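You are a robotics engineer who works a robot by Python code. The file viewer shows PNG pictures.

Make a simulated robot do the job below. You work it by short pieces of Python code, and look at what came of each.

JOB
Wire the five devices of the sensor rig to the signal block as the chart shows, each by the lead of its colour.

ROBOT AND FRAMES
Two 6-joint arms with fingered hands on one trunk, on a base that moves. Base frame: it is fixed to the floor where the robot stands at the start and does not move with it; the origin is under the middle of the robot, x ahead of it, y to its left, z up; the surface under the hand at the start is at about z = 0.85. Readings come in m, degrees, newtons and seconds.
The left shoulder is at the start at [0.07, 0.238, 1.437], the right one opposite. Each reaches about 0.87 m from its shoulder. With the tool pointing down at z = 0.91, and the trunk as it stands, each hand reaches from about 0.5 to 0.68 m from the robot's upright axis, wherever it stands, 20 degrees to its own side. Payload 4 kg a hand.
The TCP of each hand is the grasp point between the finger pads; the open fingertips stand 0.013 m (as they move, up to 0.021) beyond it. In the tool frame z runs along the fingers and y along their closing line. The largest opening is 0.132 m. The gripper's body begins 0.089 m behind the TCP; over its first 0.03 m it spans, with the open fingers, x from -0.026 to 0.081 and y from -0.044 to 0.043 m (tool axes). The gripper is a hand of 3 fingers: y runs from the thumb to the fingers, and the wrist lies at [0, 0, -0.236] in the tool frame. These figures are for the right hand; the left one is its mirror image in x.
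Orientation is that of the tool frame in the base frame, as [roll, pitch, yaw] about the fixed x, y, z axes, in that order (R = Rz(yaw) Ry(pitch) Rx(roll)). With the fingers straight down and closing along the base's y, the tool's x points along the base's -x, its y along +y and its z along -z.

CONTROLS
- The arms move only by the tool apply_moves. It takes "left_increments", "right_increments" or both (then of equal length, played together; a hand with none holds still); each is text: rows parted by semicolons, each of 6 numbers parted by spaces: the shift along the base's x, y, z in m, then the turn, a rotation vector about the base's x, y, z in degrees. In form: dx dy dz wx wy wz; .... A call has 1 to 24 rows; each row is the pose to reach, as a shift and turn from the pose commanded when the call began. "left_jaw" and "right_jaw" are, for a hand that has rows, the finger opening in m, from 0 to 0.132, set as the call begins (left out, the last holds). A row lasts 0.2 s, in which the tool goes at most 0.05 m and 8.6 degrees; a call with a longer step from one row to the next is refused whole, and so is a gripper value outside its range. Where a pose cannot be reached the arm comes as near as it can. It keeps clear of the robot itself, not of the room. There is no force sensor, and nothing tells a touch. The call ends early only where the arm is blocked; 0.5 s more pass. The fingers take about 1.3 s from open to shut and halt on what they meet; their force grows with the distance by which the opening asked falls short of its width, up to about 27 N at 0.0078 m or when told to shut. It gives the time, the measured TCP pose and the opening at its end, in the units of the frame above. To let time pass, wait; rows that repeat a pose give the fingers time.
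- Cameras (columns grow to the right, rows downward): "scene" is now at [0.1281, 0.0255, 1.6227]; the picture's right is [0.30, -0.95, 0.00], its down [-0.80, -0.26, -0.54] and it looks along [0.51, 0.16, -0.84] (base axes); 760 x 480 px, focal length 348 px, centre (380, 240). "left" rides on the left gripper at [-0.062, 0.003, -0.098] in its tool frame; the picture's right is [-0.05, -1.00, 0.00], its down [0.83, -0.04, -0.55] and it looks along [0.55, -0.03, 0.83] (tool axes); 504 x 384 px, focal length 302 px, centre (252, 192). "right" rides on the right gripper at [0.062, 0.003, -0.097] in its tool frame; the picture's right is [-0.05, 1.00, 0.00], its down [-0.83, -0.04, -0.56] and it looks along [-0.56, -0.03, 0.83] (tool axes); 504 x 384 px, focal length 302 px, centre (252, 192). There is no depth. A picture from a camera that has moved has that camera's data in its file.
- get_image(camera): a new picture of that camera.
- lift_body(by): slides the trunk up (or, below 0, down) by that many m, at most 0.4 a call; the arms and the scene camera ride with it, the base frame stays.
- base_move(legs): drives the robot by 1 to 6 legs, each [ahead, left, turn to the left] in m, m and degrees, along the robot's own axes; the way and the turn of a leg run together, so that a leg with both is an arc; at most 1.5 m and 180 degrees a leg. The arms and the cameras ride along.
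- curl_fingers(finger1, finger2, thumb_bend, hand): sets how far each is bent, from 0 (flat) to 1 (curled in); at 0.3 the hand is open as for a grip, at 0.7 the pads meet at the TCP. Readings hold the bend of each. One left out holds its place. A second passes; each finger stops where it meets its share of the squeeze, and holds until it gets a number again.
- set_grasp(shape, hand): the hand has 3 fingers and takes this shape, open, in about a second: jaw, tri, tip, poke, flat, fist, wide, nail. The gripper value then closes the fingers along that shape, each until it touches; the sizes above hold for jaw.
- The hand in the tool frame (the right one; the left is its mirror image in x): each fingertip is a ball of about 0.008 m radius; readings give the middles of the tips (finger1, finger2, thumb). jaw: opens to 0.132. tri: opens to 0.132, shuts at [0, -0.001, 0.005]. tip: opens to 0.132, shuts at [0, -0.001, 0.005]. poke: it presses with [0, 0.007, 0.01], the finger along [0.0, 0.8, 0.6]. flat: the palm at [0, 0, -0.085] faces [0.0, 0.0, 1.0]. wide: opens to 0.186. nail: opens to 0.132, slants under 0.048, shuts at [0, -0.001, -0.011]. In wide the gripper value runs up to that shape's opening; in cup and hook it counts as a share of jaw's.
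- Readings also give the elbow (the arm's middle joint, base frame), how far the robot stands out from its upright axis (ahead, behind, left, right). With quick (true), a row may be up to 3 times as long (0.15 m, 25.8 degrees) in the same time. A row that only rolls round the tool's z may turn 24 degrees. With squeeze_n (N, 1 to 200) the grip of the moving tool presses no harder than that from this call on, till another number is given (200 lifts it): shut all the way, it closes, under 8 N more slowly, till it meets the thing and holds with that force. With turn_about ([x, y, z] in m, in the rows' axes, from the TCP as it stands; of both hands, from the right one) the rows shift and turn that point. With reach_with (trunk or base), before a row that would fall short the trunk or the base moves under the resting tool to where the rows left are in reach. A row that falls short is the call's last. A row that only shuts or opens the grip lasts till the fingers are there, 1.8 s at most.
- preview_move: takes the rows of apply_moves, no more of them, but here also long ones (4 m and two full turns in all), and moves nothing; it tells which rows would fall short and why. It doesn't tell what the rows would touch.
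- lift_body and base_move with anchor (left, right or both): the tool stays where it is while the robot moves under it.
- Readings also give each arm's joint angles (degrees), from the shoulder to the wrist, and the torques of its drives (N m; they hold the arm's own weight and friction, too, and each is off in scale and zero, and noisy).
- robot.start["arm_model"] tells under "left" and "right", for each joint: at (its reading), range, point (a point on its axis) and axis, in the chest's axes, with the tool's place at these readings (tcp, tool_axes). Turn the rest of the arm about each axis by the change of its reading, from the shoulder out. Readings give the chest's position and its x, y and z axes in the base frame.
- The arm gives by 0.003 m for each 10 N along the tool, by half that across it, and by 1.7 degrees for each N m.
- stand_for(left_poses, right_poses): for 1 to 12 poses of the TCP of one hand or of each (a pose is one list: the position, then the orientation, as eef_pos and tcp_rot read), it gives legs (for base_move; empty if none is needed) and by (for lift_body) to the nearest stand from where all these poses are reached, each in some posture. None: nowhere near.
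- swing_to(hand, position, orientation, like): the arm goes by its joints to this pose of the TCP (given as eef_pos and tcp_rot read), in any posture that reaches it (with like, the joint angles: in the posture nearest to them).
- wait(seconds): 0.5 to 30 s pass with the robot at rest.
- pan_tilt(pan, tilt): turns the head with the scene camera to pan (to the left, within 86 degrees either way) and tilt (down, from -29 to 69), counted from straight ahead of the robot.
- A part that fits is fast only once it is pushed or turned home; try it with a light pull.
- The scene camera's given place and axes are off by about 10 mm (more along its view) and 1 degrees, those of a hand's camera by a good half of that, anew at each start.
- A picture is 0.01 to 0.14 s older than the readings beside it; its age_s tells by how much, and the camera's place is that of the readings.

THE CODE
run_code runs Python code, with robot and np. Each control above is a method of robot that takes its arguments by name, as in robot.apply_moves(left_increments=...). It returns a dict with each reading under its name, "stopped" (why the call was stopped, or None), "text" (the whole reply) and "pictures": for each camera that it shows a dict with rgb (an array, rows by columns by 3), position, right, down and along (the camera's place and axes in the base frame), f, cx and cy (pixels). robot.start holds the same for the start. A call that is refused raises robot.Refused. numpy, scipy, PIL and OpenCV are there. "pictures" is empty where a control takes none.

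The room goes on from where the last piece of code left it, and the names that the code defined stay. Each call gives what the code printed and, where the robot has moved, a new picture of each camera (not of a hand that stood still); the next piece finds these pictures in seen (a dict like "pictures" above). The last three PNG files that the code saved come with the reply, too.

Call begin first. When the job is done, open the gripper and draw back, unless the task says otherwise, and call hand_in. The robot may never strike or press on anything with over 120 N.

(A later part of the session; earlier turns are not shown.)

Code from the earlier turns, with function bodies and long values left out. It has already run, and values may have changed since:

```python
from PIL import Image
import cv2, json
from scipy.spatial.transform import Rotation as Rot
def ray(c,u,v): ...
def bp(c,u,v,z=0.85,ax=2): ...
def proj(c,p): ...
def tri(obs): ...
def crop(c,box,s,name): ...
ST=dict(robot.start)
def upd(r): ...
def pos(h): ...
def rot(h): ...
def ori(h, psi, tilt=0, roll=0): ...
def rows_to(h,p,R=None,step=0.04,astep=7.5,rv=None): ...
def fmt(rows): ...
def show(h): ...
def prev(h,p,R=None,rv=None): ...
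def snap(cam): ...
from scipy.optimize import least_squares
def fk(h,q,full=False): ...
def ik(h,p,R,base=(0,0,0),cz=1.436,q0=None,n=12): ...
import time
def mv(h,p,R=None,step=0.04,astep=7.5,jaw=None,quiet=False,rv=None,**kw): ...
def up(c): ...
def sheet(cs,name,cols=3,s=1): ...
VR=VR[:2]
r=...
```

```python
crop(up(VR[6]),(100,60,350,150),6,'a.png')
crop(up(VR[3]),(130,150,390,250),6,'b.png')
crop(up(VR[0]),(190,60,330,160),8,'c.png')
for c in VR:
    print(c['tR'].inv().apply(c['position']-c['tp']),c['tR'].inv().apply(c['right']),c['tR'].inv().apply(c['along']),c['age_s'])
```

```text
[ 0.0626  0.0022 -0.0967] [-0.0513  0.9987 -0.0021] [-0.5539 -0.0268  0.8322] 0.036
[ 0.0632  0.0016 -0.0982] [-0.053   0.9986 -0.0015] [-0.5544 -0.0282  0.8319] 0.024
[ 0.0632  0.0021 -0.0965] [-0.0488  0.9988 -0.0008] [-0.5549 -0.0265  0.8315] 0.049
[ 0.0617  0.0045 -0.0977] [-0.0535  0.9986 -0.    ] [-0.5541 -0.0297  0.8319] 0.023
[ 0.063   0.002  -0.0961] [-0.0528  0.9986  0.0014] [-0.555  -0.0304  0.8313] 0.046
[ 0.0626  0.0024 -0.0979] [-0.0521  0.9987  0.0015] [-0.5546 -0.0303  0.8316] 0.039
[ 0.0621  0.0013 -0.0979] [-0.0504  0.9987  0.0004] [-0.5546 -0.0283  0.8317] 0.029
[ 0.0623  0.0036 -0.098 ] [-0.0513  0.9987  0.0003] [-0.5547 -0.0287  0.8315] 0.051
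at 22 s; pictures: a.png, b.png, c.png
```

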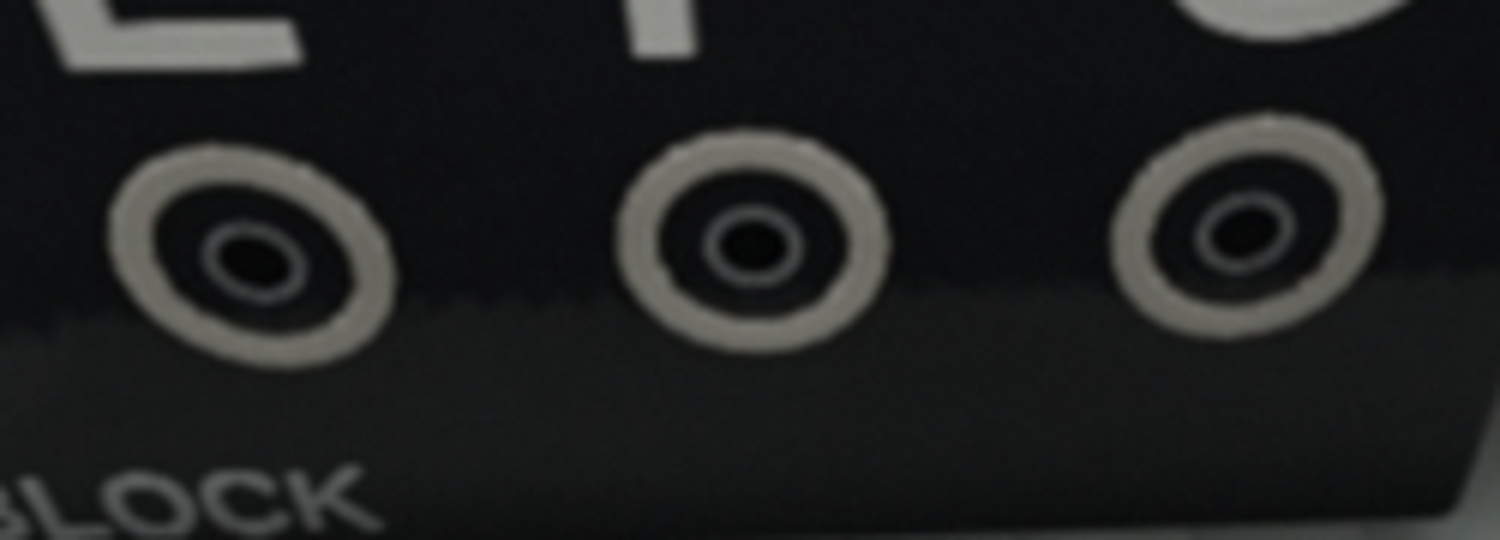

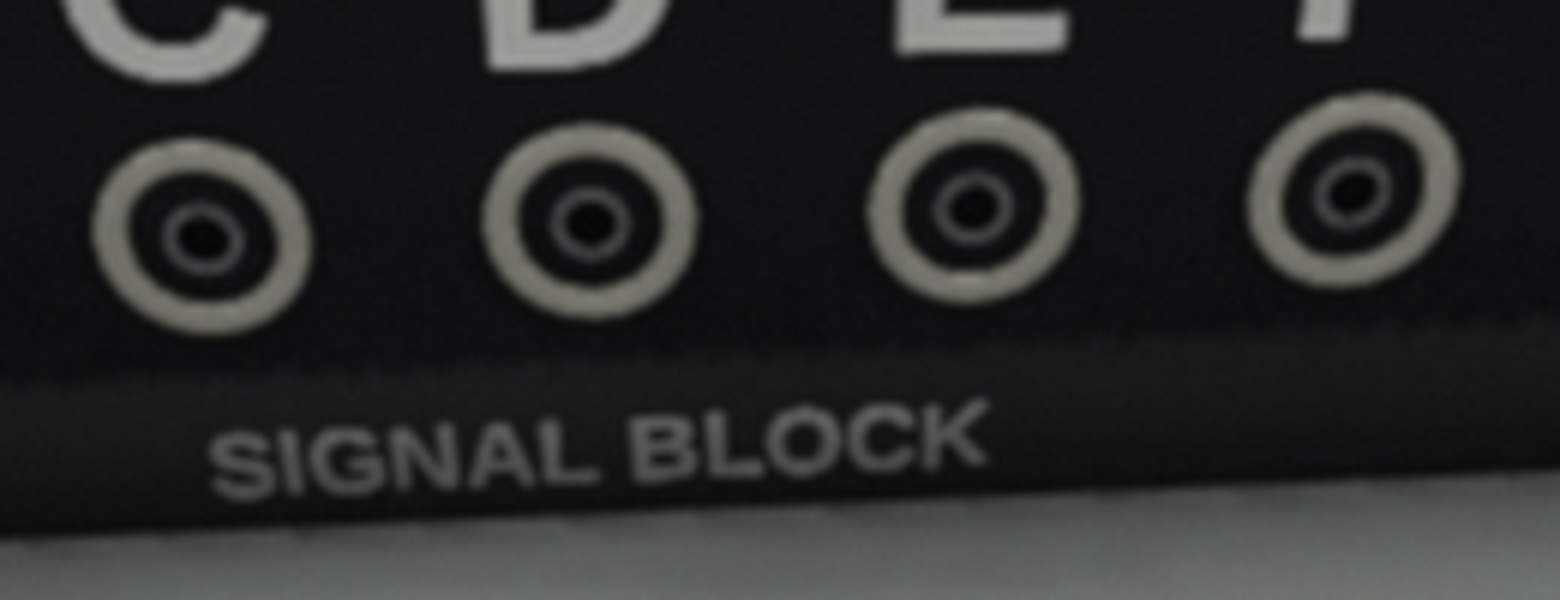

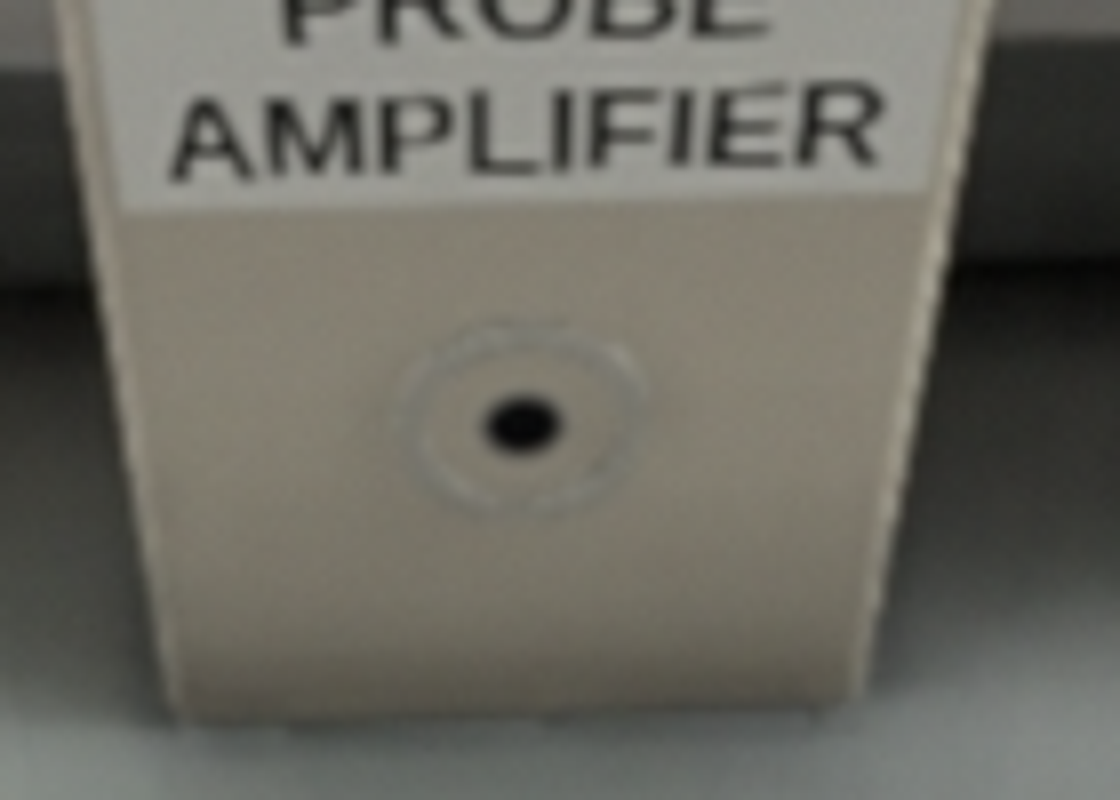

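```python
from scipy import ndimage as ndi
def gray(c): return c['rgb'].astype(float).mean(2)
def symc(c,u,v,rad):
    # centre of point symmetry near (u,v) (pixel index coords)
    g=ndi.gaussian_filter(gray(c),0.5)
    yy,xx=np.mgrid[-rad:rad+.01:.5,-rad:rad+.01:.5];m=(xx**2+yy**2<=rad**2)&(yy>=0);xx=xx[m];yy=yy[m]
    def f(x):
        a=ndi.map_coordinates(g,[x[1]+yy,x[0]+xx],order=1);b=ndi.map_coordinates(g,[x[1]-yy,x[0]-xx],order=1)
        return (a-b)/(np.std(np.r_[a,b])+1)
    best=min(((np.sum(f([u+i,v+j])**2),u+i,v+j) for i in np.arange(-2,2.1,1) for j in np.arange(-2,2.1,1)))
    r=least_squares(f,best[1:],diff_step=1e-4)
    return r.x+0.5   # continuous coords, image centre = (cx,cy)
def U(u,v): return 503-u,383-v
obsR={0:dict(amp=(255,113)),1:dict(E=(97,112),F=(163,110),G=(227,108)),
2:dict(C=(102,99),D=(171,97),E=(240,95),F=(308,94),G=(375,92)),
3:dict(C=(163,189),D=(228,187),E=(292,184),F=(355,181),G=(417,179)),
4:dict(A=(132,128),B=(165,135),C=(201,145),D=(243,156),E=(292,169),F=(348,184)),
5:dict(D=(114,187),E=(176,166),F=(230,148),G=(277,133),amp=(399,94)),
6:dict(E=(142,103),F=(225,100),G=(307,98)),
7:dict(C=(113,181),D=(158,168),E=(209,154),F=(265,138),G=(327,120))}
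OB=[]
for i,d in obsR.items():
    for n,(u,v) in d.items():
        uu,vv=U(u,v);x=symc(VR[i],uu,vv,8 if i in(2,3,6,1) else 7)
        OB.append((i,n,x))
def corr(c,x):
    M=np.array([c['right'],c['down'],c['along']]).T
    M=Rot.from_matrix(M).as_matrix()
    M2=M@Rot.from_rotvec(x[3:6]).as_matrix()
    d=dict(c);d['position']=c['position']+M@x[:3];d['right'],d['down'],d['along']=M2.T
    return d
def BA(V,OB,verbose=True):
    names=sorted({n for _,n,_ in OB})
    names=[n for n in names if sum(1 for o in OB if o[1]==n)>=2]
    P0=np.array([tri([(V[i],*x) for i,m,x in OB if m==n])[0] for n in names])
    def f(x):
        cs=[corr(c,x[:6]) for c in V];P=x[6:].reshape(-1,3)
        return np.concatenate([proj(cs[i],P[names.index(n)])-uv for i,n,uv in OB if n in names]+[x[:3]/0.006*.3,x[3:6]/0.012*.3])
    r=least_squares(f,np.r_[np.zeros(6),P0.ravel()],x_scale=0.001)
    res=r.fun[:-6].reshape(-1,2);cov=np.linalg.inv(r.jac.T@r.jac)*np.mean(res**2)
    if verbose:
        print('mount',r.x[:3],np.degrees(r.x[3:6]),'sd',np.sqrt(np.diag(cov))[:6],'rms',np.sqrt(np.mean(res**2)))
        for (i,n,uv),e in zip([o for o in OB if o[1] in names],res): print(i,n,np.round(e,1),end='; ')
        print()
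        for n,p in zip(names,r.x[6:].reshape(-1,3)): print(n,p)
    return r.x[:6],dict(zip(names,r.x[6:].reshape(-1,3)))
XR,PR=BA(VR,OB)
```

```text
mount [0.0016 0.0072 0.0023] [-0.1638 -0.3034 -0.4053] sd [0.001  0.001  0.0005 0.0039 0.0035 0.0024] rms 0.716739918933813
0 amp [0.  0.5]; 1 E [-1.1 -0.5]; 1 F [-1.1 -0.4]; 1 G [-0.7 -0.5]; 2 C [0.3 1.4]; 2 D [-0.2  1.4]; 2 E [-0.7  1.6]; 2 F [-1.4  1.5]; 2 G [-1.9  1.2]; 3 C [-0.6 -0.6]; 3 D [-0.3 -0.3]; 3 E [0.1 0.2]; 3 F [0.6 0.4]; 3 G [1.2 0.6]; 4 C [ 0.6 -0.7]; 4 D [ 0.7 -0.6]; 4 E [ 0.8 -0.3]; 4 F [ 1.1 -0.2]; 5 D [-0.  -0.3]; 5 E [ 0.2 -0.1]; 5 F [ 0.3 -0.1]; 5 G [ 0.3 -0.3]; 5 amp [-0.3 -0.6]; 6 E [ 0.7 -0.5]; 6 F [ 0.7 -0.7]; 6 G [ 0.9 -1. ]; 7 C [ 0.  -0.4]; 7 D [-0.1 -0.4]; 7 E [-0.  -0.1]; 7 F [-0.1 -0.1]; 7 G [ 0.1 -0.3]; 
C [0.7633 0.3896 0.8934]
D [0.7652 0.3469 0.8939]
E [0.7669 0.3043 0.8946]
F [0.7687 0.2618 0.8951]
G [0.77   0.2198 0.8957]
amp [0.7742 0.077  0.8977]
at 22 s; pictures: none, as the robot has not moved
```

```python
def sockpts(s):
    d=np.array([-np.sin(s[3]),np.cos(s[3]),0])
    return {n:s[:3]+d*s[4]*(3-i) for i,n in enumerate('ABCDEFG')}
def projk(c,p,fs=0,k=0):
    d=np.array(p)-c['position']; w=d@c['along'];x=np.array([d@c['right'],d@c['down']])/w
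    return np.array([c['cx'],c['cy']])+c['f']*(1+fs)*x*(1+k*x@x)
def BA2(V,OB,freef=True,sp=0.0006,sr=0.0012,spx=0.15):
    names=sorted({n for _,n,_ in OB if n not in 'ABCDEFG'})
    names=[n for n in names if sum(1 for o in OB if o[1]==n)>=2]
    P0=np.array([tri([(V[i],*x) for i,m,x in OB if m==n])[0] for n in names]).reshape(-1,3)
    ob=[o for o in OB if o[1] in names or o[1] in 'ABCDEFG'];nv=len(V)
    def f(x):
        N=x[13:13+6*nv].reshape(-1,6)
        cs=[corr(c,x[:6]+n) for c,n in zip(V,N)];P=sockpts(x[8:13]);P.update(zip(names,x[13+6*nv:].reshape(-1,3)))
        return np.concatenate([(projk(cs[i],P[n],x[6],x[7])-uv)/spx for i,n,uv in ob]+[x[:3]/0.006,x[3:6]/0.012,x[6:8]/(0.05 if freef else 1e-6),(N/np.r_[[sp]*3,[sr]*3]).ravel()])
    r=least_squares(f,np.r_[np.zeros(8),0.765,0.347,0.894,0.05,0.0425,np.zeros(6*nv),P0.ravel()],x_scale=0.001)
    res=r.fun[:2*len(ob)]*spx;sd=np.sqrt(np.diag(np.linalg.inv(r.jac.T@r.jac)))
    print('mount',r.x[:3],np.degrees(r.x[3:6]),'sd',sd[:3],np.degrees(sd[3:6]),'rms',np.sqrt(np.mean(res**2)),'f,k',r.x[6:8],sd[6:8])
    print('row',r.x[8:11],np.degrees(r.x[11]),r.x[12],sd[8:13])
    N=r.x[13:13+6*nv].reshape(-1,6);print('noise mm',np.std(N[:,:3])*1e3,'deg',np.degrees(np.std(N[:,3:])))
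    P=sockpts(r.x[8:13]);P.update(zip(names,r.x[13+6*nv:].reshape(-1,3)))
    for n in names: print(n,P[n])
    return r.x[:6],P,[corr(c,r.x[:6]+n) for c,n in zip(V,N)]
XR,PR,_=BA2(VR,OB,True)
XR,PR,_=BA2(VR,OB,False)
```

```text
mount [0.0018 0.0046 0.0037] [-0.1704 -0.0433 -0.1398] sd [0.001  0.0011 0.0017] [0.1411 0.128  0.1198] rms 0.03688557036949174 f,k [0.0016 0.0017] [0.0069 0.0038]
row [0.7639 0.3478 0.8919] 2.7319927230132666 0.04240463325059881 [0.0009 0.001  0.0012 0.003  0.0002]
noise mm 0.4774231646611074 deg 0.023264407346342567
amp [0.7752 0.0779 0.893 ]
mount [0.0019 0.0046 0.0041] [-0.1577 -0.0617 -0.1361] sd [0.0009 0.0011 0.0012] [0.1271 0.1237 0.117 ] rms 0.03739067447719165 f,k [0. 0.] [0. 0.]
row [0.764  0.3479 0.8919] 2.7258632409325974 0.04242385363290771 [0.0009 0.001  0.0012 0.0028 0.0002]
noise mm 0.47851045587144236 deg 0.0235337952724223
amp [0.775  0.0779 0.8931]
at 22 s; pictures: none, as the robot has not moved
```

```python
XM={'right':XR}
def snapc(h):
    c=snap(h); d=corr(c,XM[h]); d['raw']=c; return d
VP=[]
for p,a in [([0.56,0.085,0.92],(0,0,0)),([0.56,0.10,0.89],(0,0,0)),([0.47,0.085,0.92],(0,0,0))]:
    r=mv('right',p,ori('right',*a)); VP.append(snapc('right'))
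sheet(VP,'a.png')
```

```text
right t 24.3 pos [0.5582 0.0844 0.9203] rot [-179.9, 0.1, -179.8] open 0.1322 q [-0.5, 40.8, 0.0, 87.6, 40.7, -87.6, -88.4]
right t 25.7 pos [0.5625 0.0989 0.8911] rot [180.0, -0.1, -179.9] open 0.1322 q [1.4, 35.0, 0.0, 83.1, 35.2, -85.8, -90.7]
right t 26.8 pos [0.4692 0.0857 0.9187] rot [-179.9, 0.1, 179.5] open 0.1322 q [-23.3, 55.7, 0.0, 103.0, 51.9, -74.4, -75.1]
at 27 s; pictures: scene, right, a.png
```

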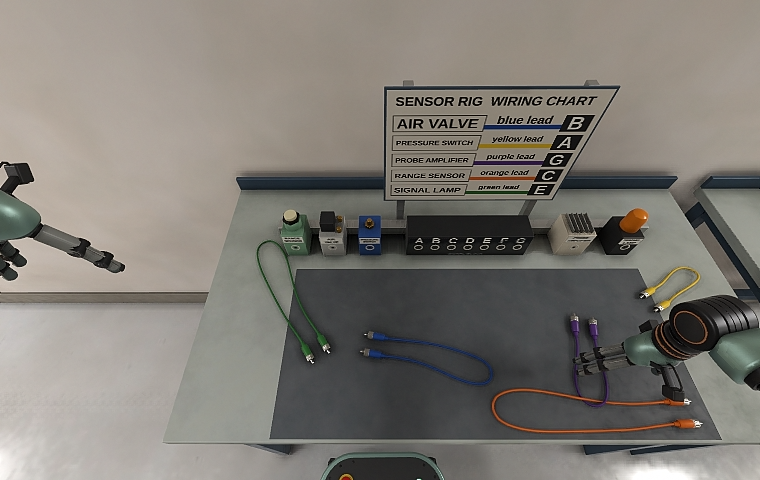

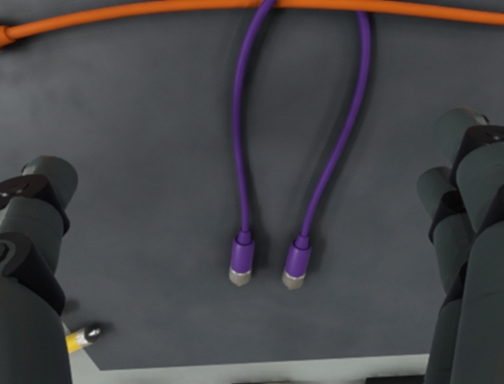

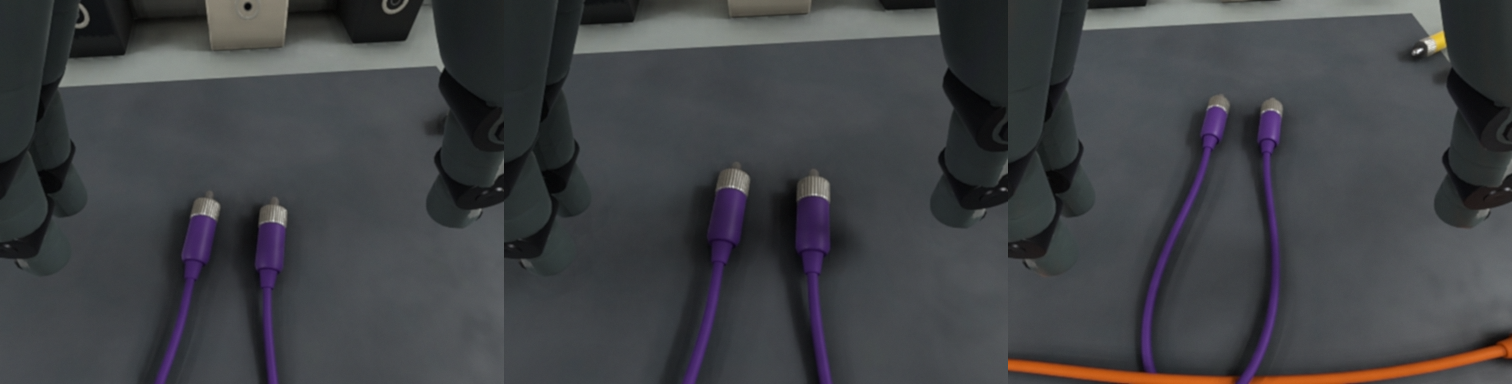

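```python
r=mv('right',[0.575,0.09,0.895],ori('right',60,0)); VP.append(snapc('right'))
crop(up(VP[1]),(180,145,350,300),6,'a.png')
crop(up(VP[3]),(130,100,380,300),5,'b.png')
```

```text
right t 29.0 pos [0.5753 0.0904 0.8961] rot [179.3, -0.1, -119.9] open 0.1322 q [4.6, 35.2, 0.0, 79.8, 35.4, -86.7, -152.7]
at 29 s; pictures: scene, right, a.png, b.png
```

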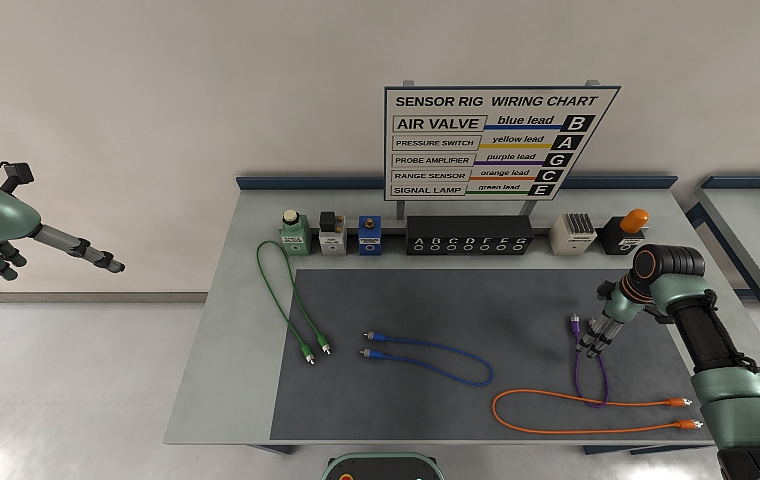

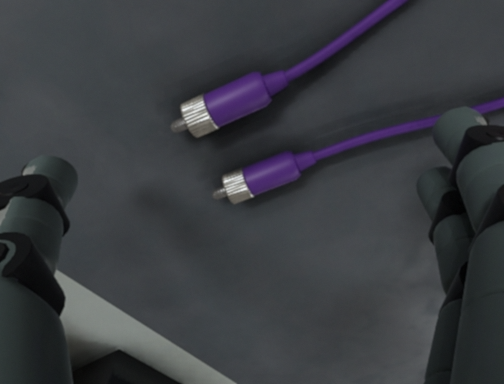

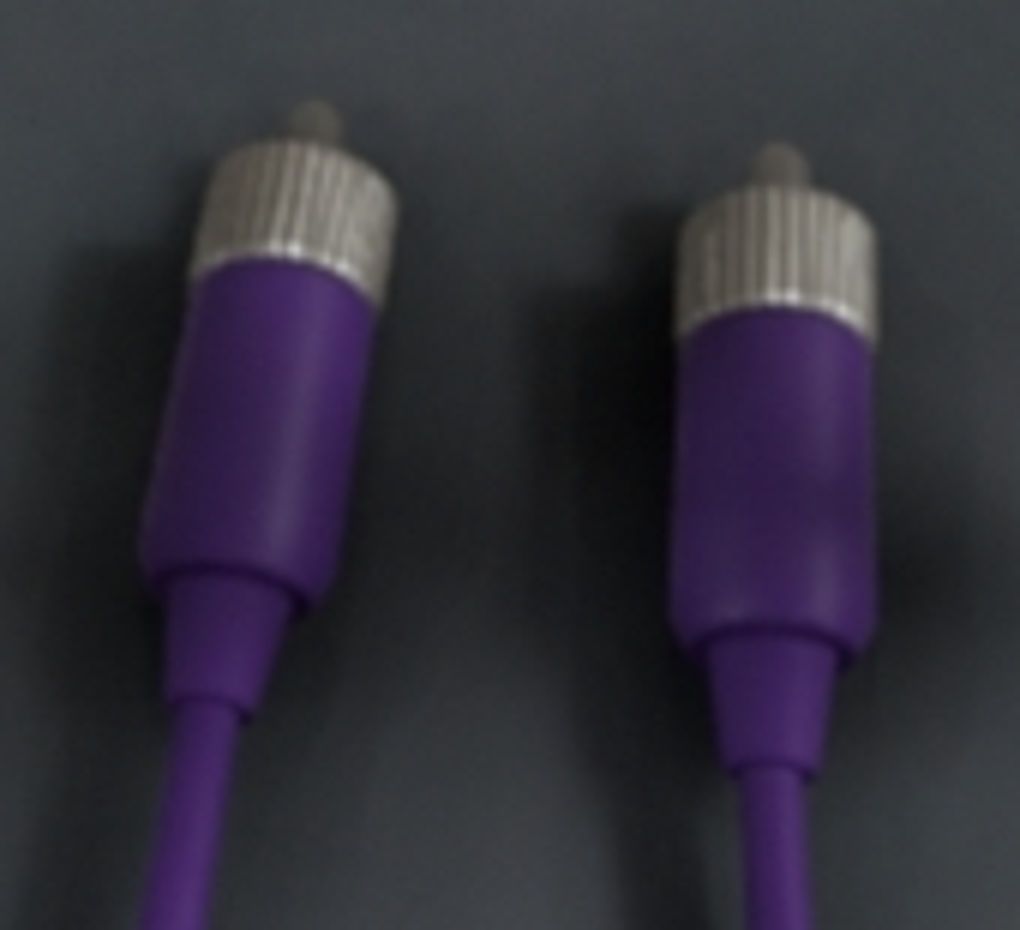

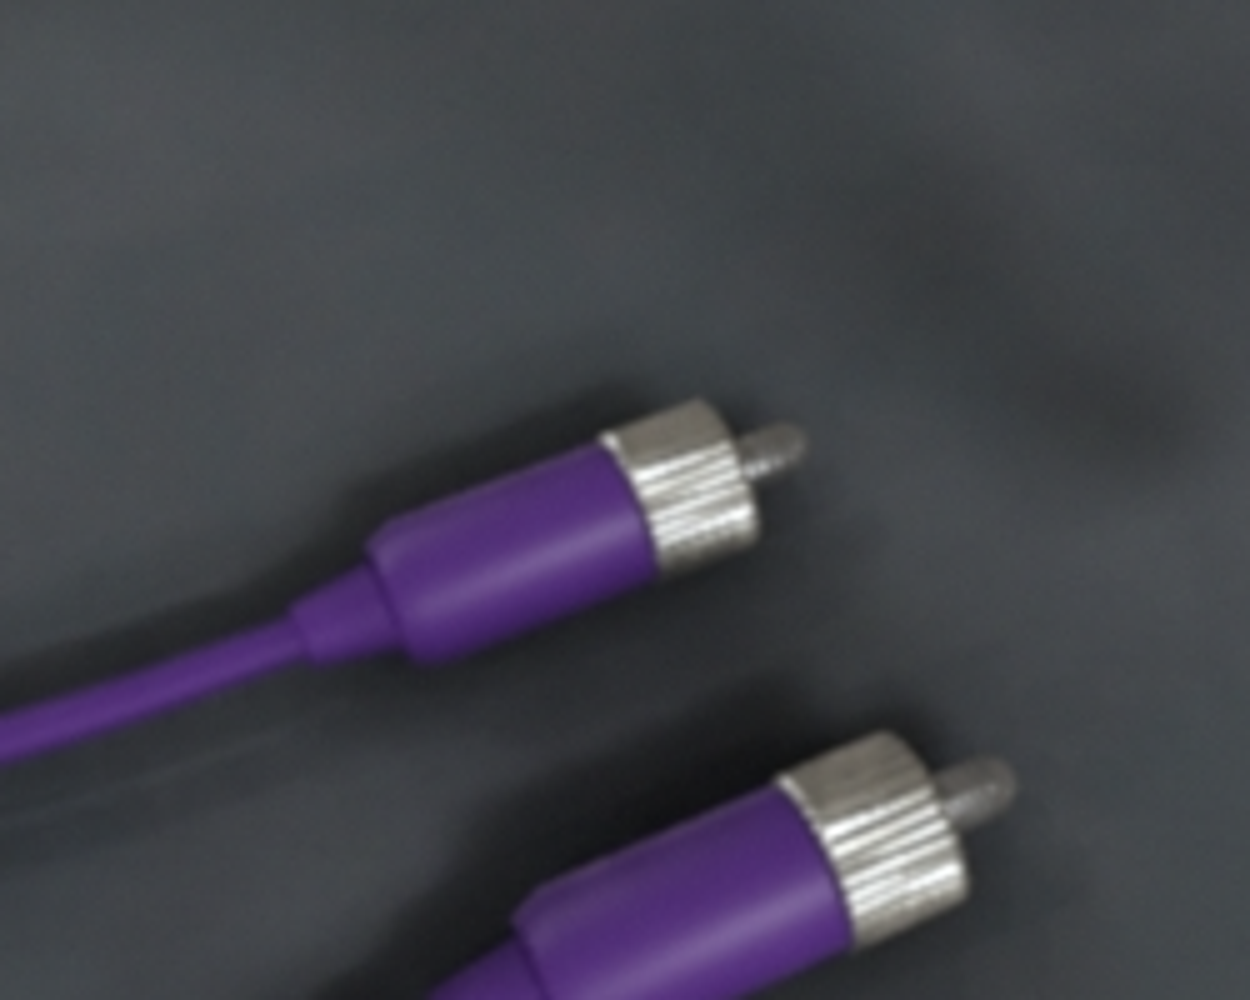

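```python
DIM=dict(rc=0.0085,Lc=0.012,rb=0.008,Lb=0.027,Lp=0.012,rp=0.0022,r1=0.005,r2=0.0033,Lr=0.011,Lch=0.002)
def axis_of(yaw,pitch): return np.array([np.cos(yaw)*np.cos(pitch),np.sin(yaw)*np.cos(pitch),np.sin(pitch)])
def projN(c,P):
    d=P-c['position'];w=d@c['along']
    return np.stack([c['cx']+c['f']*(d@c['right'])/w,c['cy']+c['f']*(d@c['down'])/w],1)
def contour(c,o,a,D):
    # returns 3D points, outward 3D offsets, kinds
    v=c['position']-o;sv=v@a;e1=v-sv*a;dist=np.linalg.norm(e1);e1/=dist;e2=np.cross(a,e1)
    P=[];N=[];K=[]
    def circ(s,r,t): return o+a*s+r*(np.cos(t)*e1+np.sin(t)*e2)
    def side(s0,s1,ra,rb,n,k):
        for sg in(1,-1):
            for u in np.linspace(0,1,n):
                s=s0+(s1-s0)*u;r=ra+(rb-ra)*u;sl=(rb-ra)/(s1-s0)
                t=sg*np.arccos(np.clip((r+sl*(sv-s))/dist,-1,1));p=circ(s,r,t)
                P.append(p);N.append((circ(s+1e-4,r+sl*1e-4,t)-p,circ(s,r+1e-4,t)-p));K.append(k)
    def arc(s,r,ts,k,sg):
        for t in ts:
            p=circ(s,r,t);P.append(p);N.append((circ(s,r,t+.01)-p,a*1e-4*sg));K.append(k)
    side(-0.002,-D['Lc']+0.002,D['rc'],D['rc'],5,'cs')
    side(-D['Lc']-0.003,-D['Lc']-D['Lb']+D['Lch']+0.002,D['rb'],D['rb'],10,'bs')
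    e=-D['Lc']-D['Lb']
    side(e-0.004,e-D['Lr']+0.0015,D['r1']+(D['r2']-D['r1'])*0.004/D['Lr'],D['r2']+(D['r1']-D['r2'])*0.0015/D['Lr'],4,'rs')
    ts=np.radians([-65,-55,-45,-35,-25,25,35,45,55,65])
    if sv<0: arc(0,D['rc']-0.0003,ts,'cf',1)
    arc(-D['Lc'],D['rb'] if sv<-D['Lc'] else D['rc'],np.radians(np.arange(-60,61,10)),'cb',1)
    cc=o+a*(D['Lp']-D['rp']);w=c['position']-cc;w/=np.linalg.norm(w);f1=a-w*(a@w);f1/=np.linalg.norm(f1);f2=np.cross(w,f1)
    for t in np.radians([-70,-45,-20,0,20,45,70]):
        n=np.cos(t)*f1+np.sin(t)*f2;P.append(cc+D['rp']*n);N.append((1e-4*np.cross(w,n),1e-4*n));K.append('pin')
    P=np.array(P);N=np.array(N);uv=projN(c,P)
    T=projN(c,P+N[:,0])-uv;O=projN(c,P+N[:,1])-uv
    n=np.stack([T[:,1],-T[:,0]],1);n/=np.linalg.norm(n,axis=1)[:,None];n*=np.sign((n*O).sum(1))[:,None]
    return uv,n,np.array(K)
COL=dict(purple=(70,35,110),yellow=(200,165,30),orange=(190,80,20),blue=(25,55,140),green=(30,100,35))
def chroma(c,col):
    v=np.array(COL[col],float);v-=v.mean();v/=np.linalg.norm(v)
    return c['rgb'].astype(float)@v
def edges(c,col,uv,n,K,rng):
    ch=ndi.gaussian_filter(chroma(c,col),0.6);g=ndi.gaussian_filter(gray(c),0.6)
    ts=np.arange(-rng-1,rng+1.01,0.25);out=[];W=[]
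    for p,nn,k in zip(uv,n,K):
        im=ch if k in('bs','rs','cb') else g
        tt=np.array([-nn[1],nn[0]])
        pr=np.mean([ndi.map_coordinates(im,[(p[1]-.5+nn[1]*ts+tt[1]*q),(p[0]-.5+nn[0]*ts+tt[0]*q)],order=1,mode='nearest') for q in(-.7,0,.7)],0)
        d=-(pr[4:]-pr[:-4]);t2=ts[2:-2]
        if k=='pin': d=np.abs(d)
        dd=d*np.exp(-.5*(t2/(rng*1.0))**2);i=int(np.argmax(dd))
        lo,hi=max(i-5,0),min(i+6,len(d));w=np.clip(d[lo:hi]-.6*d[i],0,None)
        t=(w@t2[lo:hi])/w.sum() if w.sum()>0 else 0
        out.append(p+nn*t);W.append(np.clip((d[i]-2)/6,0,1) if 1<i<len(d)-2 else 0)
    return np.array(out),np.array(W)
def fitplug(V,col,x0,dims=(),prior=None,sp=0.0007,rngs=(6,4,3,2,2),kw=None,masks=None,D0=None):
    # x0: [ox,oy,oz,yaw,pitch]; prior: (mean,sd) for these five
    D0=dict(D0 or DIM);nd=len(dims);nv=len(V) if len(V)>1 else 0
    x=np.r_[x0,[D0[k] for k in dims],np.zeros(3*nv)]
    def unpack(x):
        D=dict(D0);D.update(zip(dims,x[5:5+nd]))
        cs=V if not nv else [dict(c,position=c['position']+n) for c,n in zip(V,x[5+nd:].reshape(-1,3))]
        return D,cs
    for rng in rngs:
        D,cs=unpack(x);E=[]
        for j,c in enumerate(cs):
            uv,n,K=contour(c,x[:3],axis_of(x[3],x[4]),D);e,w=edges(c,col,uv,n,K,rng)
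            if kw: w=w*np.array([kw.get(k,1) for k in K])
            E.append((e,w,n))
        def f(x):
            D,cs=unpack(x);r=[]
            for c,(e,w,n0) in zip(cs,E):
                uv,n,K=contour(c,x[:3],axis_of(x[3],x[4]),D)
                if len(uv)!=len(e): r.append(np.zeros(len(e)));continue
                q=((uv-e)*n).sum(1)/0.35;r.append(w*np.sign(q)*np.sqrt(2*np.log1p(q*q/2)))
            r.append(x[5+nd:]/sp);r.append((x[5:5+nd]-[D0[k] for k in dims])/0.003)
            if prior is not None: r.append((x[:5]-prior[0])/prior[1])
            return np.concatenate(r)
        def f_lin(x):
            D,cs=unpack(x);r=[]
            for c,(e,w,n0) in zip(cs,E):
                uv,n,K=contour(c,x[:3],axis_of(x[3],x[4]),D)
                r.append(w*((uv-e)*n).sum(1)/1.0 if len(uv)==len(e) else np.zeros(len(e)))
            r.append(x[5+nd:]/sp);r.append((x[5:5+nd]-[D0[k] for k in dims])/0.003)
            if prior is not None: r.append((x[:5]-prior[0])/prior[1])
            return np.concatenate(r)
        sc=np.r_[[1e-3]*3,.02,.02,[1e-3]*(nd+3*nv)]
        r=least_squares(f_lin if rng>=5 else f,x,x_scale=sc,max_nfev=15);x=r.x
    D,cs=unpack(x);sd=np.sqrt(np.diag(np.linalg.pinv(r.jac.T@r.jac)))
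    return dict(x=x[:5],D=D,cs=cs,sd=sd[:5+nd],E=E,cost=r.cost/sum(w.sum() for _,w,_ in E))
def drawfit(F,name,s=6,half=60,extra=None):
    ims=[]
    for c,(e,w,_) in zip(F['cs'],F['E']):
        x=F['x'];uv,n,K=contour(c,x[:3],axis_of(x[3],x[4]),F['D'])
        m=(uv.min(0)+uv.max(0))/2;x0=int(np.clip(m[0]-half,0,504-2*half));y0=int(np.clip(m[1]-half,0,384-2*half))
        im=np.array(Image.fromarray(c['rgb'][y0:y0+2*half,x0:x0+2*half]).resize((2*half*s,)*2,Image.BICUBIC))
        im=(255*(im/255.)**0.7).astype(np.uint8)
        for p,q,ww in zip(uv,e,w):
            cv2.circle(im,tuple(int(t) for t in (p-[x0,y0])*s),2,(255,0,0),-1)
            if ww>.3: cv2.circle(im,tuple(int(t) for t in (q-[x0,y0])*s),1,(0,255,255),-1)
        for p in (extra or []): cv2.drawMarker(im,tuple(int(t) for t in (proj(c,p)-[x0,y0])*s),(0,255,0),cv2.MARKER_CROSS,14,1)
        ims.append(im[::-1,::-1])
    Image.fromarray(np.hstack(ims)).save(name)
def UU(u,v): return 504-u,384-v
# rough points: pin tips and relief ends
def rough(obs): return tri([(c,*UU(u,v)) for c,u,v in obs])
t1=rough([(VP[1],180+316/6,145+125/6),(VP[3],130+785/5,100+445/5)]);e1=rough([(VP[1],180+210/6,145+715/6),(VP[3],130+300/5,100+635/5)])
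t2=rough([(VP[1],180+782/6,145+168/6),(VP[3],130+990/5,100+785/5)]);e2=rough([(VP[1],180+776/6,145+778/6),(VP[3],504-287,384-77)])
print(t1,e1,t2,e2,np.linalg.norm(t1[0]-e1[0]),np.linalg.norm(t2[0]-e2[0]))
def init(t,e):
    a=t-e;a/=np.linalg.norm(a);return np.r_[t-a*(DIM['Lp']-DIM['rp']),np.arctan2(a[1],a[0]),0]
dims=('rc','Lc','rb','Lp','rp','r1','r2')
F1=fitplug([VP[0],VP[1],VP[3]],'purple',init(t1[0],e1[0]),dims);F2=fitplug([VP[0],VP[1],VP[3]],'purple',init(t2[0],e2[0]),dims)
for F in(F1,F2): print(F['x'][:3],np.degrees(F['x'][3:]),{k:round(v*1e3,2) for k,v in F['D'].items()},F['sd'],F['cost'])
drawfit(F1,'a.png',4);drawfit(F2,'b.png',4)
```

```text
(array([0.6059, 0.1083, 0.8616]), [array([-0.2, -0.3]), array([-0.1,  0.3])]) (array([0.5537, 0.117 , 0.8592]), [array([0.1, 0.1]), array([ 0.1, -0.1])]) (array([0.5992, 0.0682, 0.8616]), [array([-0.1, -0.2]), array([-0.1,  0.3])]) (array([0.5466, 0.0768, 0.8601]), [array([-0.1, -0.1]), array([-0.1,  0.1])]) 0.0530044941318644 0.05333833323510474
[0.5991 0.1094 0.8609] [-9.4066  2.5027] {'rc': np.float64(7.94), 'Lc': np.float64(11.25), 'rb': np.float64(7.5), 'Lb': 27.0, 'Lp': np.float64(9.32), 'rp': np.float64(2.18), 'r1': np.float64(5.06), 'r2': np.float64(1.78), 'Lr': 11.0, 'Lch': 2.0} [0.0011 0.0006 0.0017 0.0024 0.0072 0.0001 0.0002 0.0001 0.0002 0.0002 0.0002 0.0002] 0.2010279478882497
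[0.5928 0.0695 0.8603] [-9.0177  2.0158] {'rc': np.float64(8.07), 'Lc': np.float64(11.33), 'rb': np.float64(7.57), 'Lb': 27.0, 'Lp': np.float64(9.53), 'rp': np.float64(2.57), 'r1': np.float64(5.17), 'r2': np.float64(1.89), 'Lr': 11.0, 'Lch': 2.0} [0.001  0.0004 0.0017 0.0013 0.0058 0.0001 0.0002 0.0001 0.0002 0.0002 0.0002 0.0002] 0.14075715280459472
at 29 s; pictures: a.png, b.png
```

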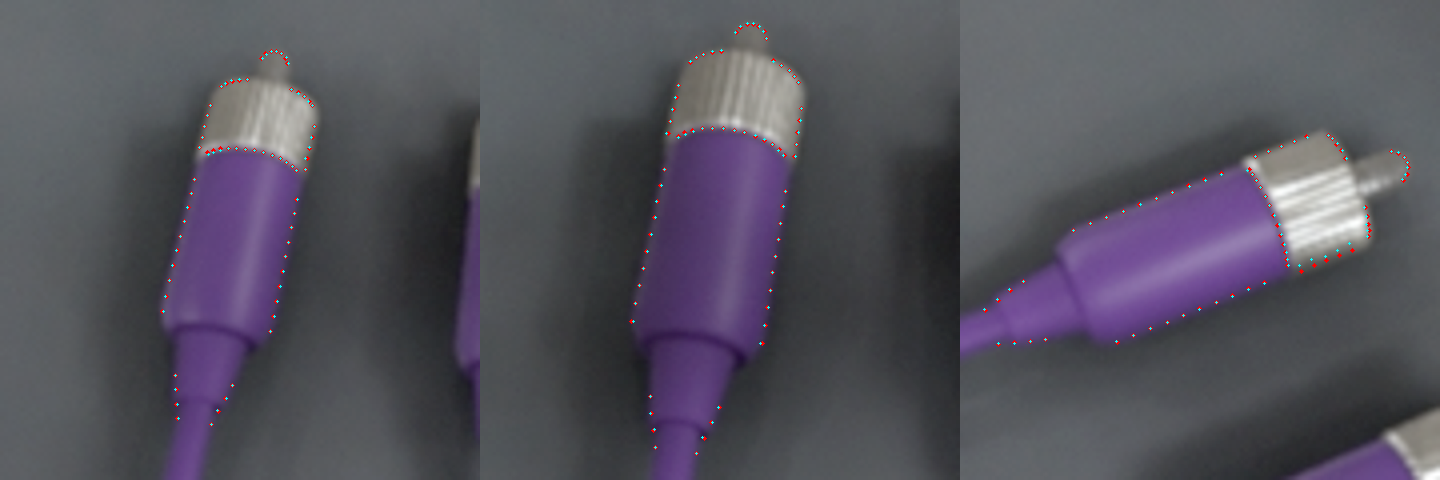

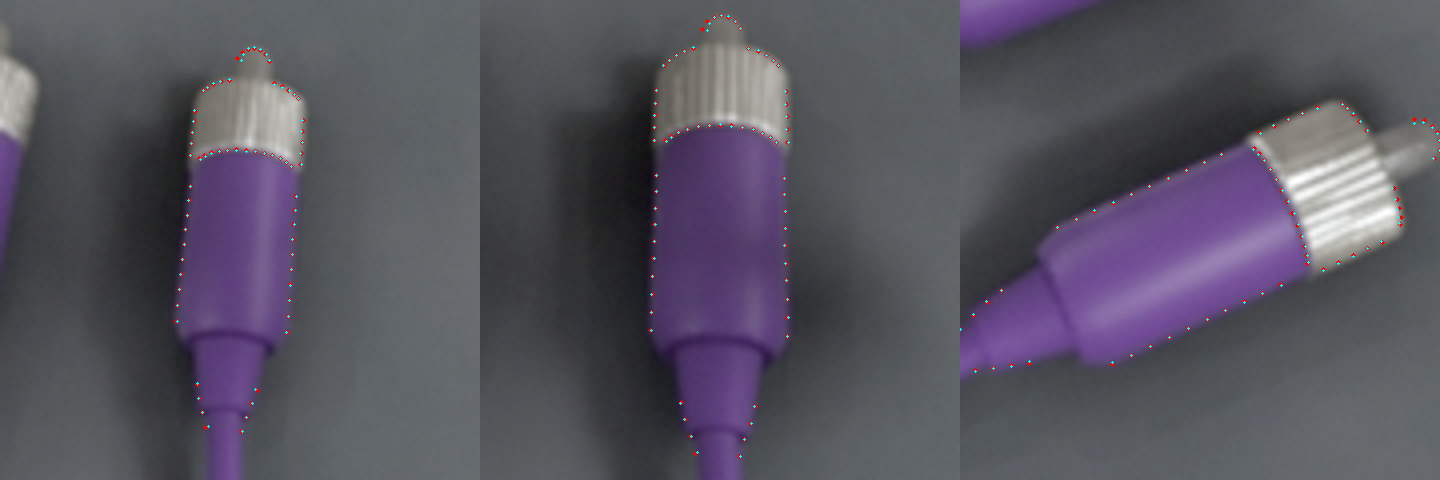

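```python
for p,a in [([0.58,0.10,0.90],(-60,0,0)),([0.58,0.11,0.91],(-90,25,0)),([0.59,0.09,0.97],(-30,0,0)),([0.62,0.08,0.90],(-10,0,0)),([0.56,0.09,0.89],(-10,30,0)),([0.58,0.09,0.91],(70,20,0)),([0.59,0.07,0.96],(40,0,0))]:
    r=mv('right',p,ori('right',*a)); VP.append(snapc('right'))
sheet(VP[4:],'a.png',4,0.75)
```

```text
right t 32.8 pos [0.5795 0.0997 0.8987] rot [-179.1, 0.0, 120.1] open 0.1322 q [5.5, 33.6, 0.0, 80.8, 33.0, -88.4, -31.9]
right t 34.5 pos [0.5793 0.1104 0.9114] rot [179.5, 25.3, 89.7] open 0.1322 q [4.2, 18.4, 0.0, 89.1, -6.9, -93.8, 1.5]
right t 36.6 pos [0.5913 0.0895 0.9693] rot [179.9, -0.3, 150.3] open 0.1322 q [7.1, 40.5, 0.0, 88.1, 40.6, -95.7, -58.3]
right t 37.6 pos [0.6191 0.0802 0.9005] rot [-180.0, -0.4, 169.9] open 0.1322 q [14.9, 32.0, 0.0, 68.6, 30.9, -86.9, -87.9]
right t 39.3 pos [0.5599 0.0915 0.8899] rot [180.0, 30.4, 169.9] open 0.1322 q [-23.7, 42.6, 0.0, 98.9, 26.4, -44.8, -62.9]
right t 41.9 pos [0.5811 0.0883 0.9094] rot [-180.0, 20.0, -109.9] open 0.1322 q [1.7, 44.5, 0.0, 73.4, 65.6, -76.6, -172.8]
right t 44.1 pos [0.5895 0.07   0.9611] rot [-179.8, 0.0, -140.0] open 0.1322 q [6.6, 41.9, 0.0, 85.1, 41.5, -92.9, -130.0]
at 44 s; pictures: scene, right, a.png
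```

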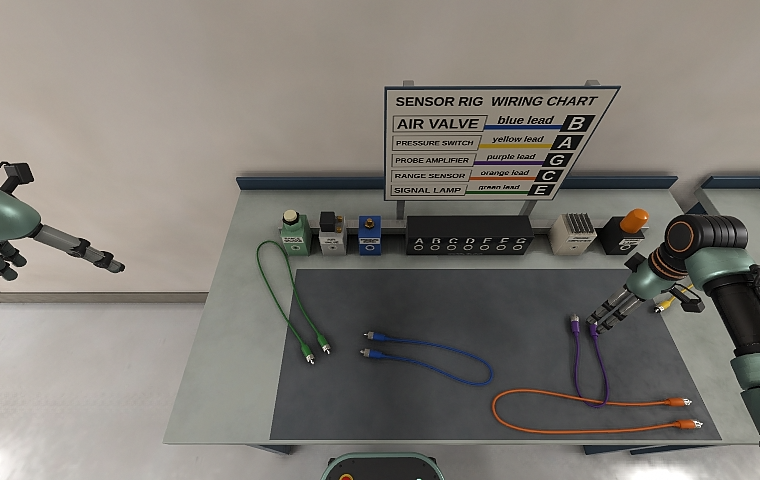

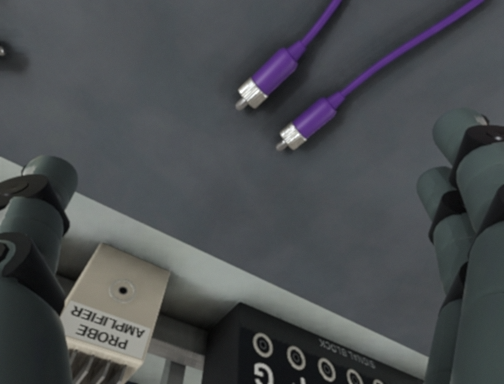

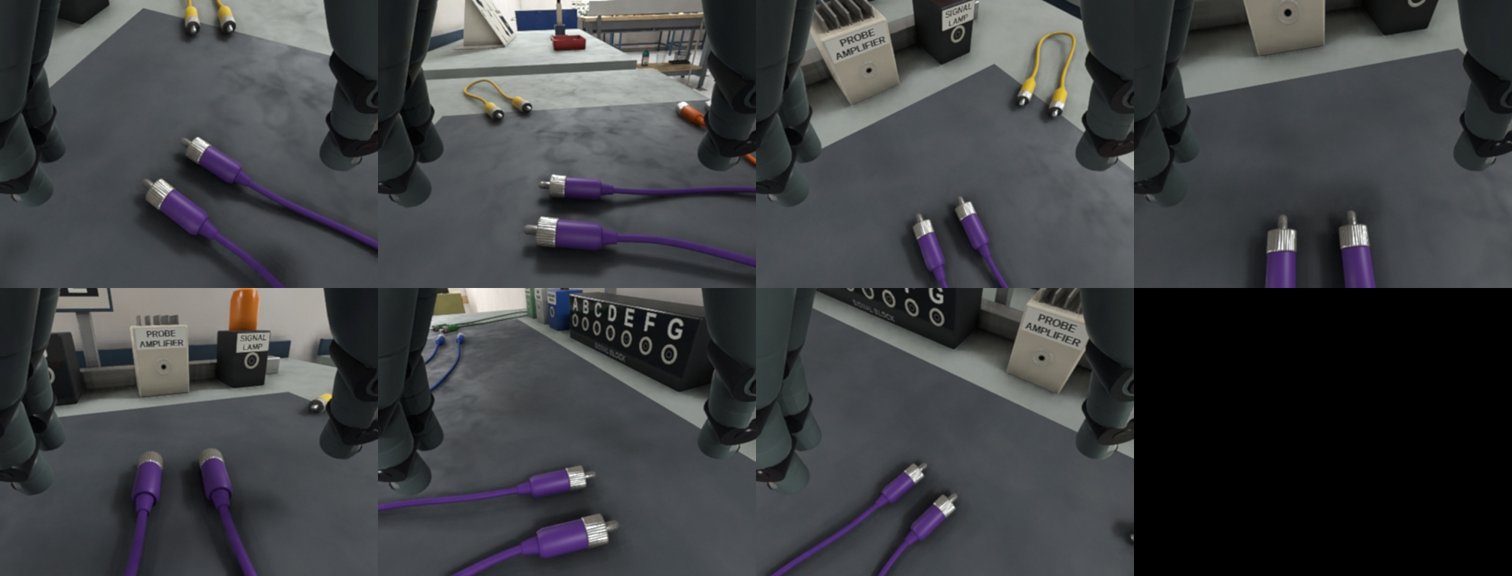

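```python
DIM.update(rc=0.008,Lc=0.0113,rb=0.0075,Lb=0.0255,Lp=0.0095,rp=0.0023,r1=0.0052,r2=0.0032,Lr=0.009)
VV=[VP[i] for i in (0,1,3,4,5,6,8,9,10)]
t0=time.time()
F1=fitplug(VV,'purple',F1['x'],dims,rngs=(7,5,3,2,2));F2=fitplug(VV,'purple',F2['x'],dims,rngs=(7,5,3,2,2))
print(time.time()-t0)
for F in(F1,F2): print(F['x'][:3],np.degrees(F['x'][3:]),{k:float(round(v*1e3,2)) for k,v in F['D'].items()},F['sd'],F['cost'])
for c,a,b in zip(VV,F1['cs'],F2['cs']): print((a['position']-c['position'])*1e3,(b['position']-c['position'])*1e3)
drawfit(F1,'a.png',3);im=np.array(Image.open('a.png'));Image.fromarray(np.vstack([im[:,:1800],np.hstack([im[:,1800:],im[:,:360]*0])])).save('a.png')
```

```text
162.36394929885864
[0.5993 0.1101 0.8599] [-9.0697  1.5235] {'rc': 7.99, 'Lc': 11.35, 'rb': 7.55, 'Lb': 25.5, 'Lp': 9.48, 'rp': 2.56, 'r1': 4.73, 'r2': 3.26, 'Lr': 9.0, 'Lch': 2.0} [0.0003 0.0002 0.0005 0.0008 0.0019 0.     0.0001 0.     0.0001 0.0001 0.0001 0.0001] 0.2505425960384263
[0.5926 0.0697 0.8599] [-9.028  1.565] {'rc': 8.07, 'Lc': 11.37, 'rb': 7.6, 'Lb': 25.5, 'Lp': 9.52, 'rp': 2.65, 'r1': 4.76, 'r2': 3.3, 'Lr': 9.0, 'Lch': 2.0} [0.0003 0.0003 0.0005 0.0008 0.0019 0.     0.0001 0.     0.0001 0.0001 0.0001 0.0001] 0.1779993395508458
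[-0.413   0.9766 -0.5975] [-0.3764  0.6992 -0.7287]
[ 0.1307  0.3337 -0.5841] [ 0.074  -0.0206 -0.5003]
[-0.2496 -0.2705  0.9417] [-0.1502 -0.1583  0.3814]
[-1.202  -0.1232 -0.333 ] [-1.2521  0.1855  0.5116]
[-0.5622  0.1404  0.5088] [-0.4601  0.1692  0.6589]
[ 0.72    0.9321 -0.2959] [ 0.7181  0.844  -0.2992]
[ 1.3545 -0.1126 -0.4958] [ 1.2192 -0.1394 -0.485 ]
[ 0.2043 -0.8535  1.0111] [ 0.2784 -0.3752  0.5449]
[ 0.0194 -1.0194 -0.1539] [-0.0486 -1.2026 -0.0825]
at 44 s; pictures: a.png
```

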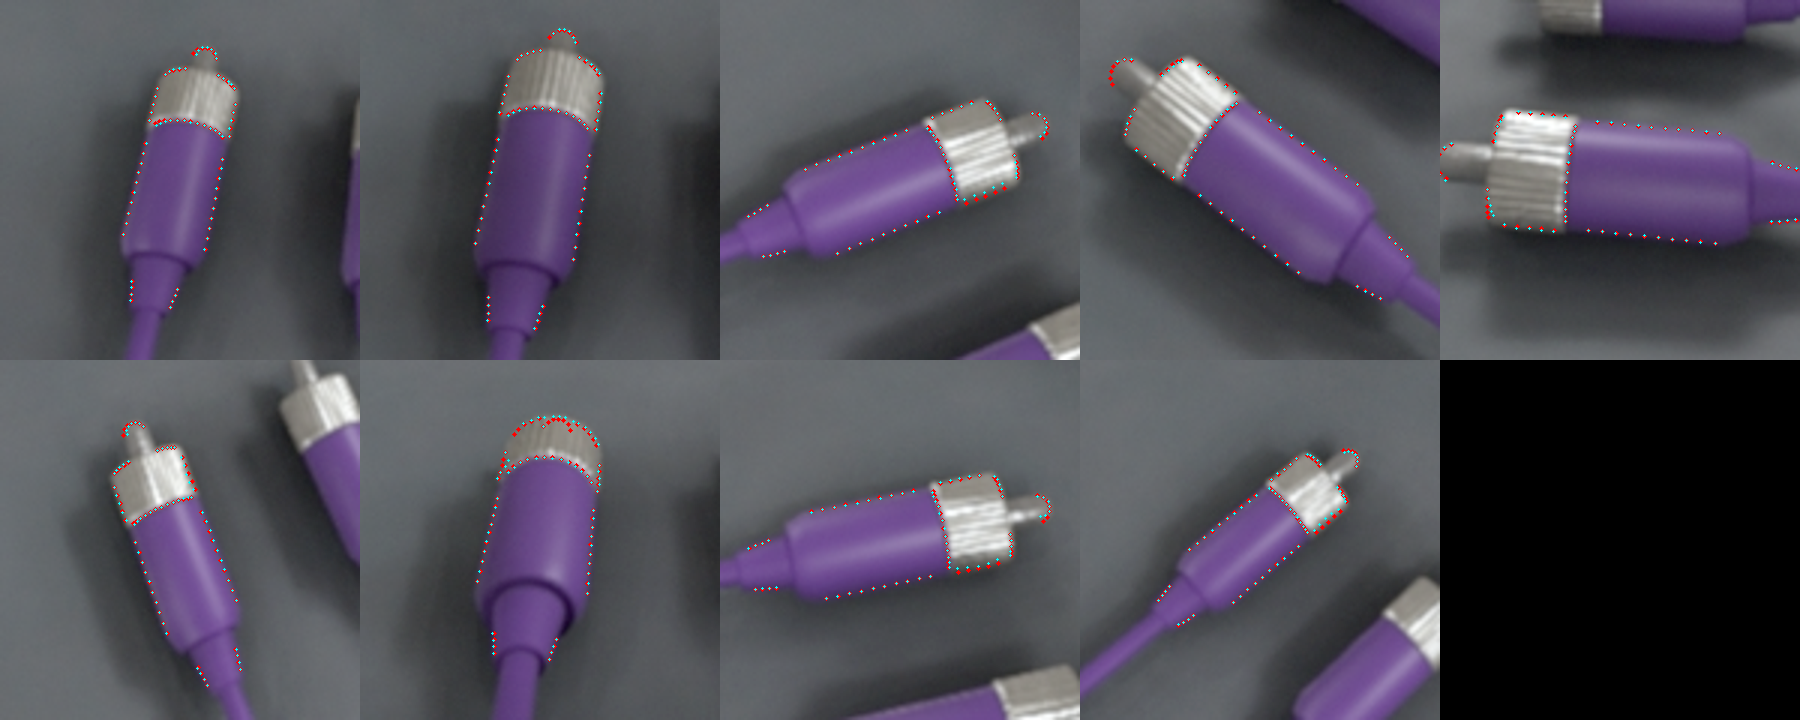

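```python
DIM.update(rc=0.00803,Lc=0.01135,rb=0.00757,Lp=0.0095,rp=0.00255,r1=0.00475,r2=0.00328)
def jaw(h,w,n=1,**kw):
    r=upd(robot.apply_moves(**{h+'_increments':'; '.join(['0 0 0 0 0 0']*n),h+'_jaw':w},**kw))
    print('open',ST[h+'_opening'],ST[h+'_bend'],ST[h+'_fingertips'],r['stopped']);return r
mv('right',[0.58,0.11,0.93],ori('right',-9))
cs=[]
for sh in ('jaw','tri','tip','nail'):
    upd(robot.set_grasp(shape=sh,hand='right'));print(sh)
    for w in (0.04,0.028,0.015):
        jaw('right',w)
    cs.append(snapc('right'))
sheet(cs,'a.png',2,1.5)
```

```text
right t 46.1 pos [0.5799 0.1112 0.9294] rot [-180.0, -0.1, 170.8] open 0.1322 q [4.4, 35.5, 0.0, 87.3, 35.4, -92.2, -79.1]
jaw
open 0.04 [0.59, 0.59, 0.58] [[0.0118, 0.0271, 0.0057], [-0.013, 0.0264, 0.0052], [-0.0009, -0.0278, 0.0044]] None
open 0.0273 [0.62, 0.62, 0.62] [[0.0119, 0.0218, 0.0051], [-0.012, 0.0207, 0.005], [0.0004, -0.021, 0.0048]] None
open 0.0143 [0.65, 0.65, 0.66] [[0.0118, 0.0149, 0.0055], [-0.0116, 0.0146, 0.0043], [-0.0002, -0.0163, 0.0038]] None
tri
open 0.0398 [0.58, 0.58, 0.58] [[0.0124, 0.0266, 0.0045], [-0.0123, 0.0271, 0.005], [-0.0002, -0.0286, 0.0037]] None
open 0.0278 [0.62, 0.62, 0.61] [[0.0115, 0.021, 0.0052], [-0.0115, 0.0208, 0.0048], [0.0, -0.0214, 0.0044]] None
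open 0.0144 [0.66, 0.66, 0.65] [[0.0119, 0.0146, 0.0058], [-0.0116, 0.0154, 0.0054], [-0.0005, -0.0156, 0.0045]] None
tip
open 0.0402 [0.59, 0.59, 0.57] [[0.0121, 0.0268, 0.0047], [-0.0117, 0.0269, 0.0051], [-0.0008, -0.0302, 0.0042]] None
open 0.0273 [0.62, 0.62, 0.62] [[0.0122, 0.0226, 0.0056], [-0.0122, 0.0222, 0.0051], [0.0002, -0.0228, 0.0039]] None
open 0.0146 [0.66, 0.66, 0.65] [[0.012, 0.0146, 0.0049], [-0.012, 0.0151, 0.0044], [-0.0004, -0.0162, 0.0043]] None
nail
open 0.0396 [0.62, 0.62, 0.45] [[0.0125, 0.0275, -0.0116], [-0.0118, 0.0279, -0.0108], [-0.0006, -0.0284, -0.0114]] None
open 0.027 [0.68, 0.68, 0.51] [[0.0125, 0.0202, -0.0121], [-0.0119, 0.0197, -0.0117], [0.0005, -0.022, -0.0129]] None
open 0.0148 [0.72, 0.72, 0.55] [[0.012, 0.0146, -0.0106], [-0.0116, 0.0156, -0.0114], [-0.0005, -0.0152, -0.0133]] None
at 68 s; pictures: scene, right, a.png
```

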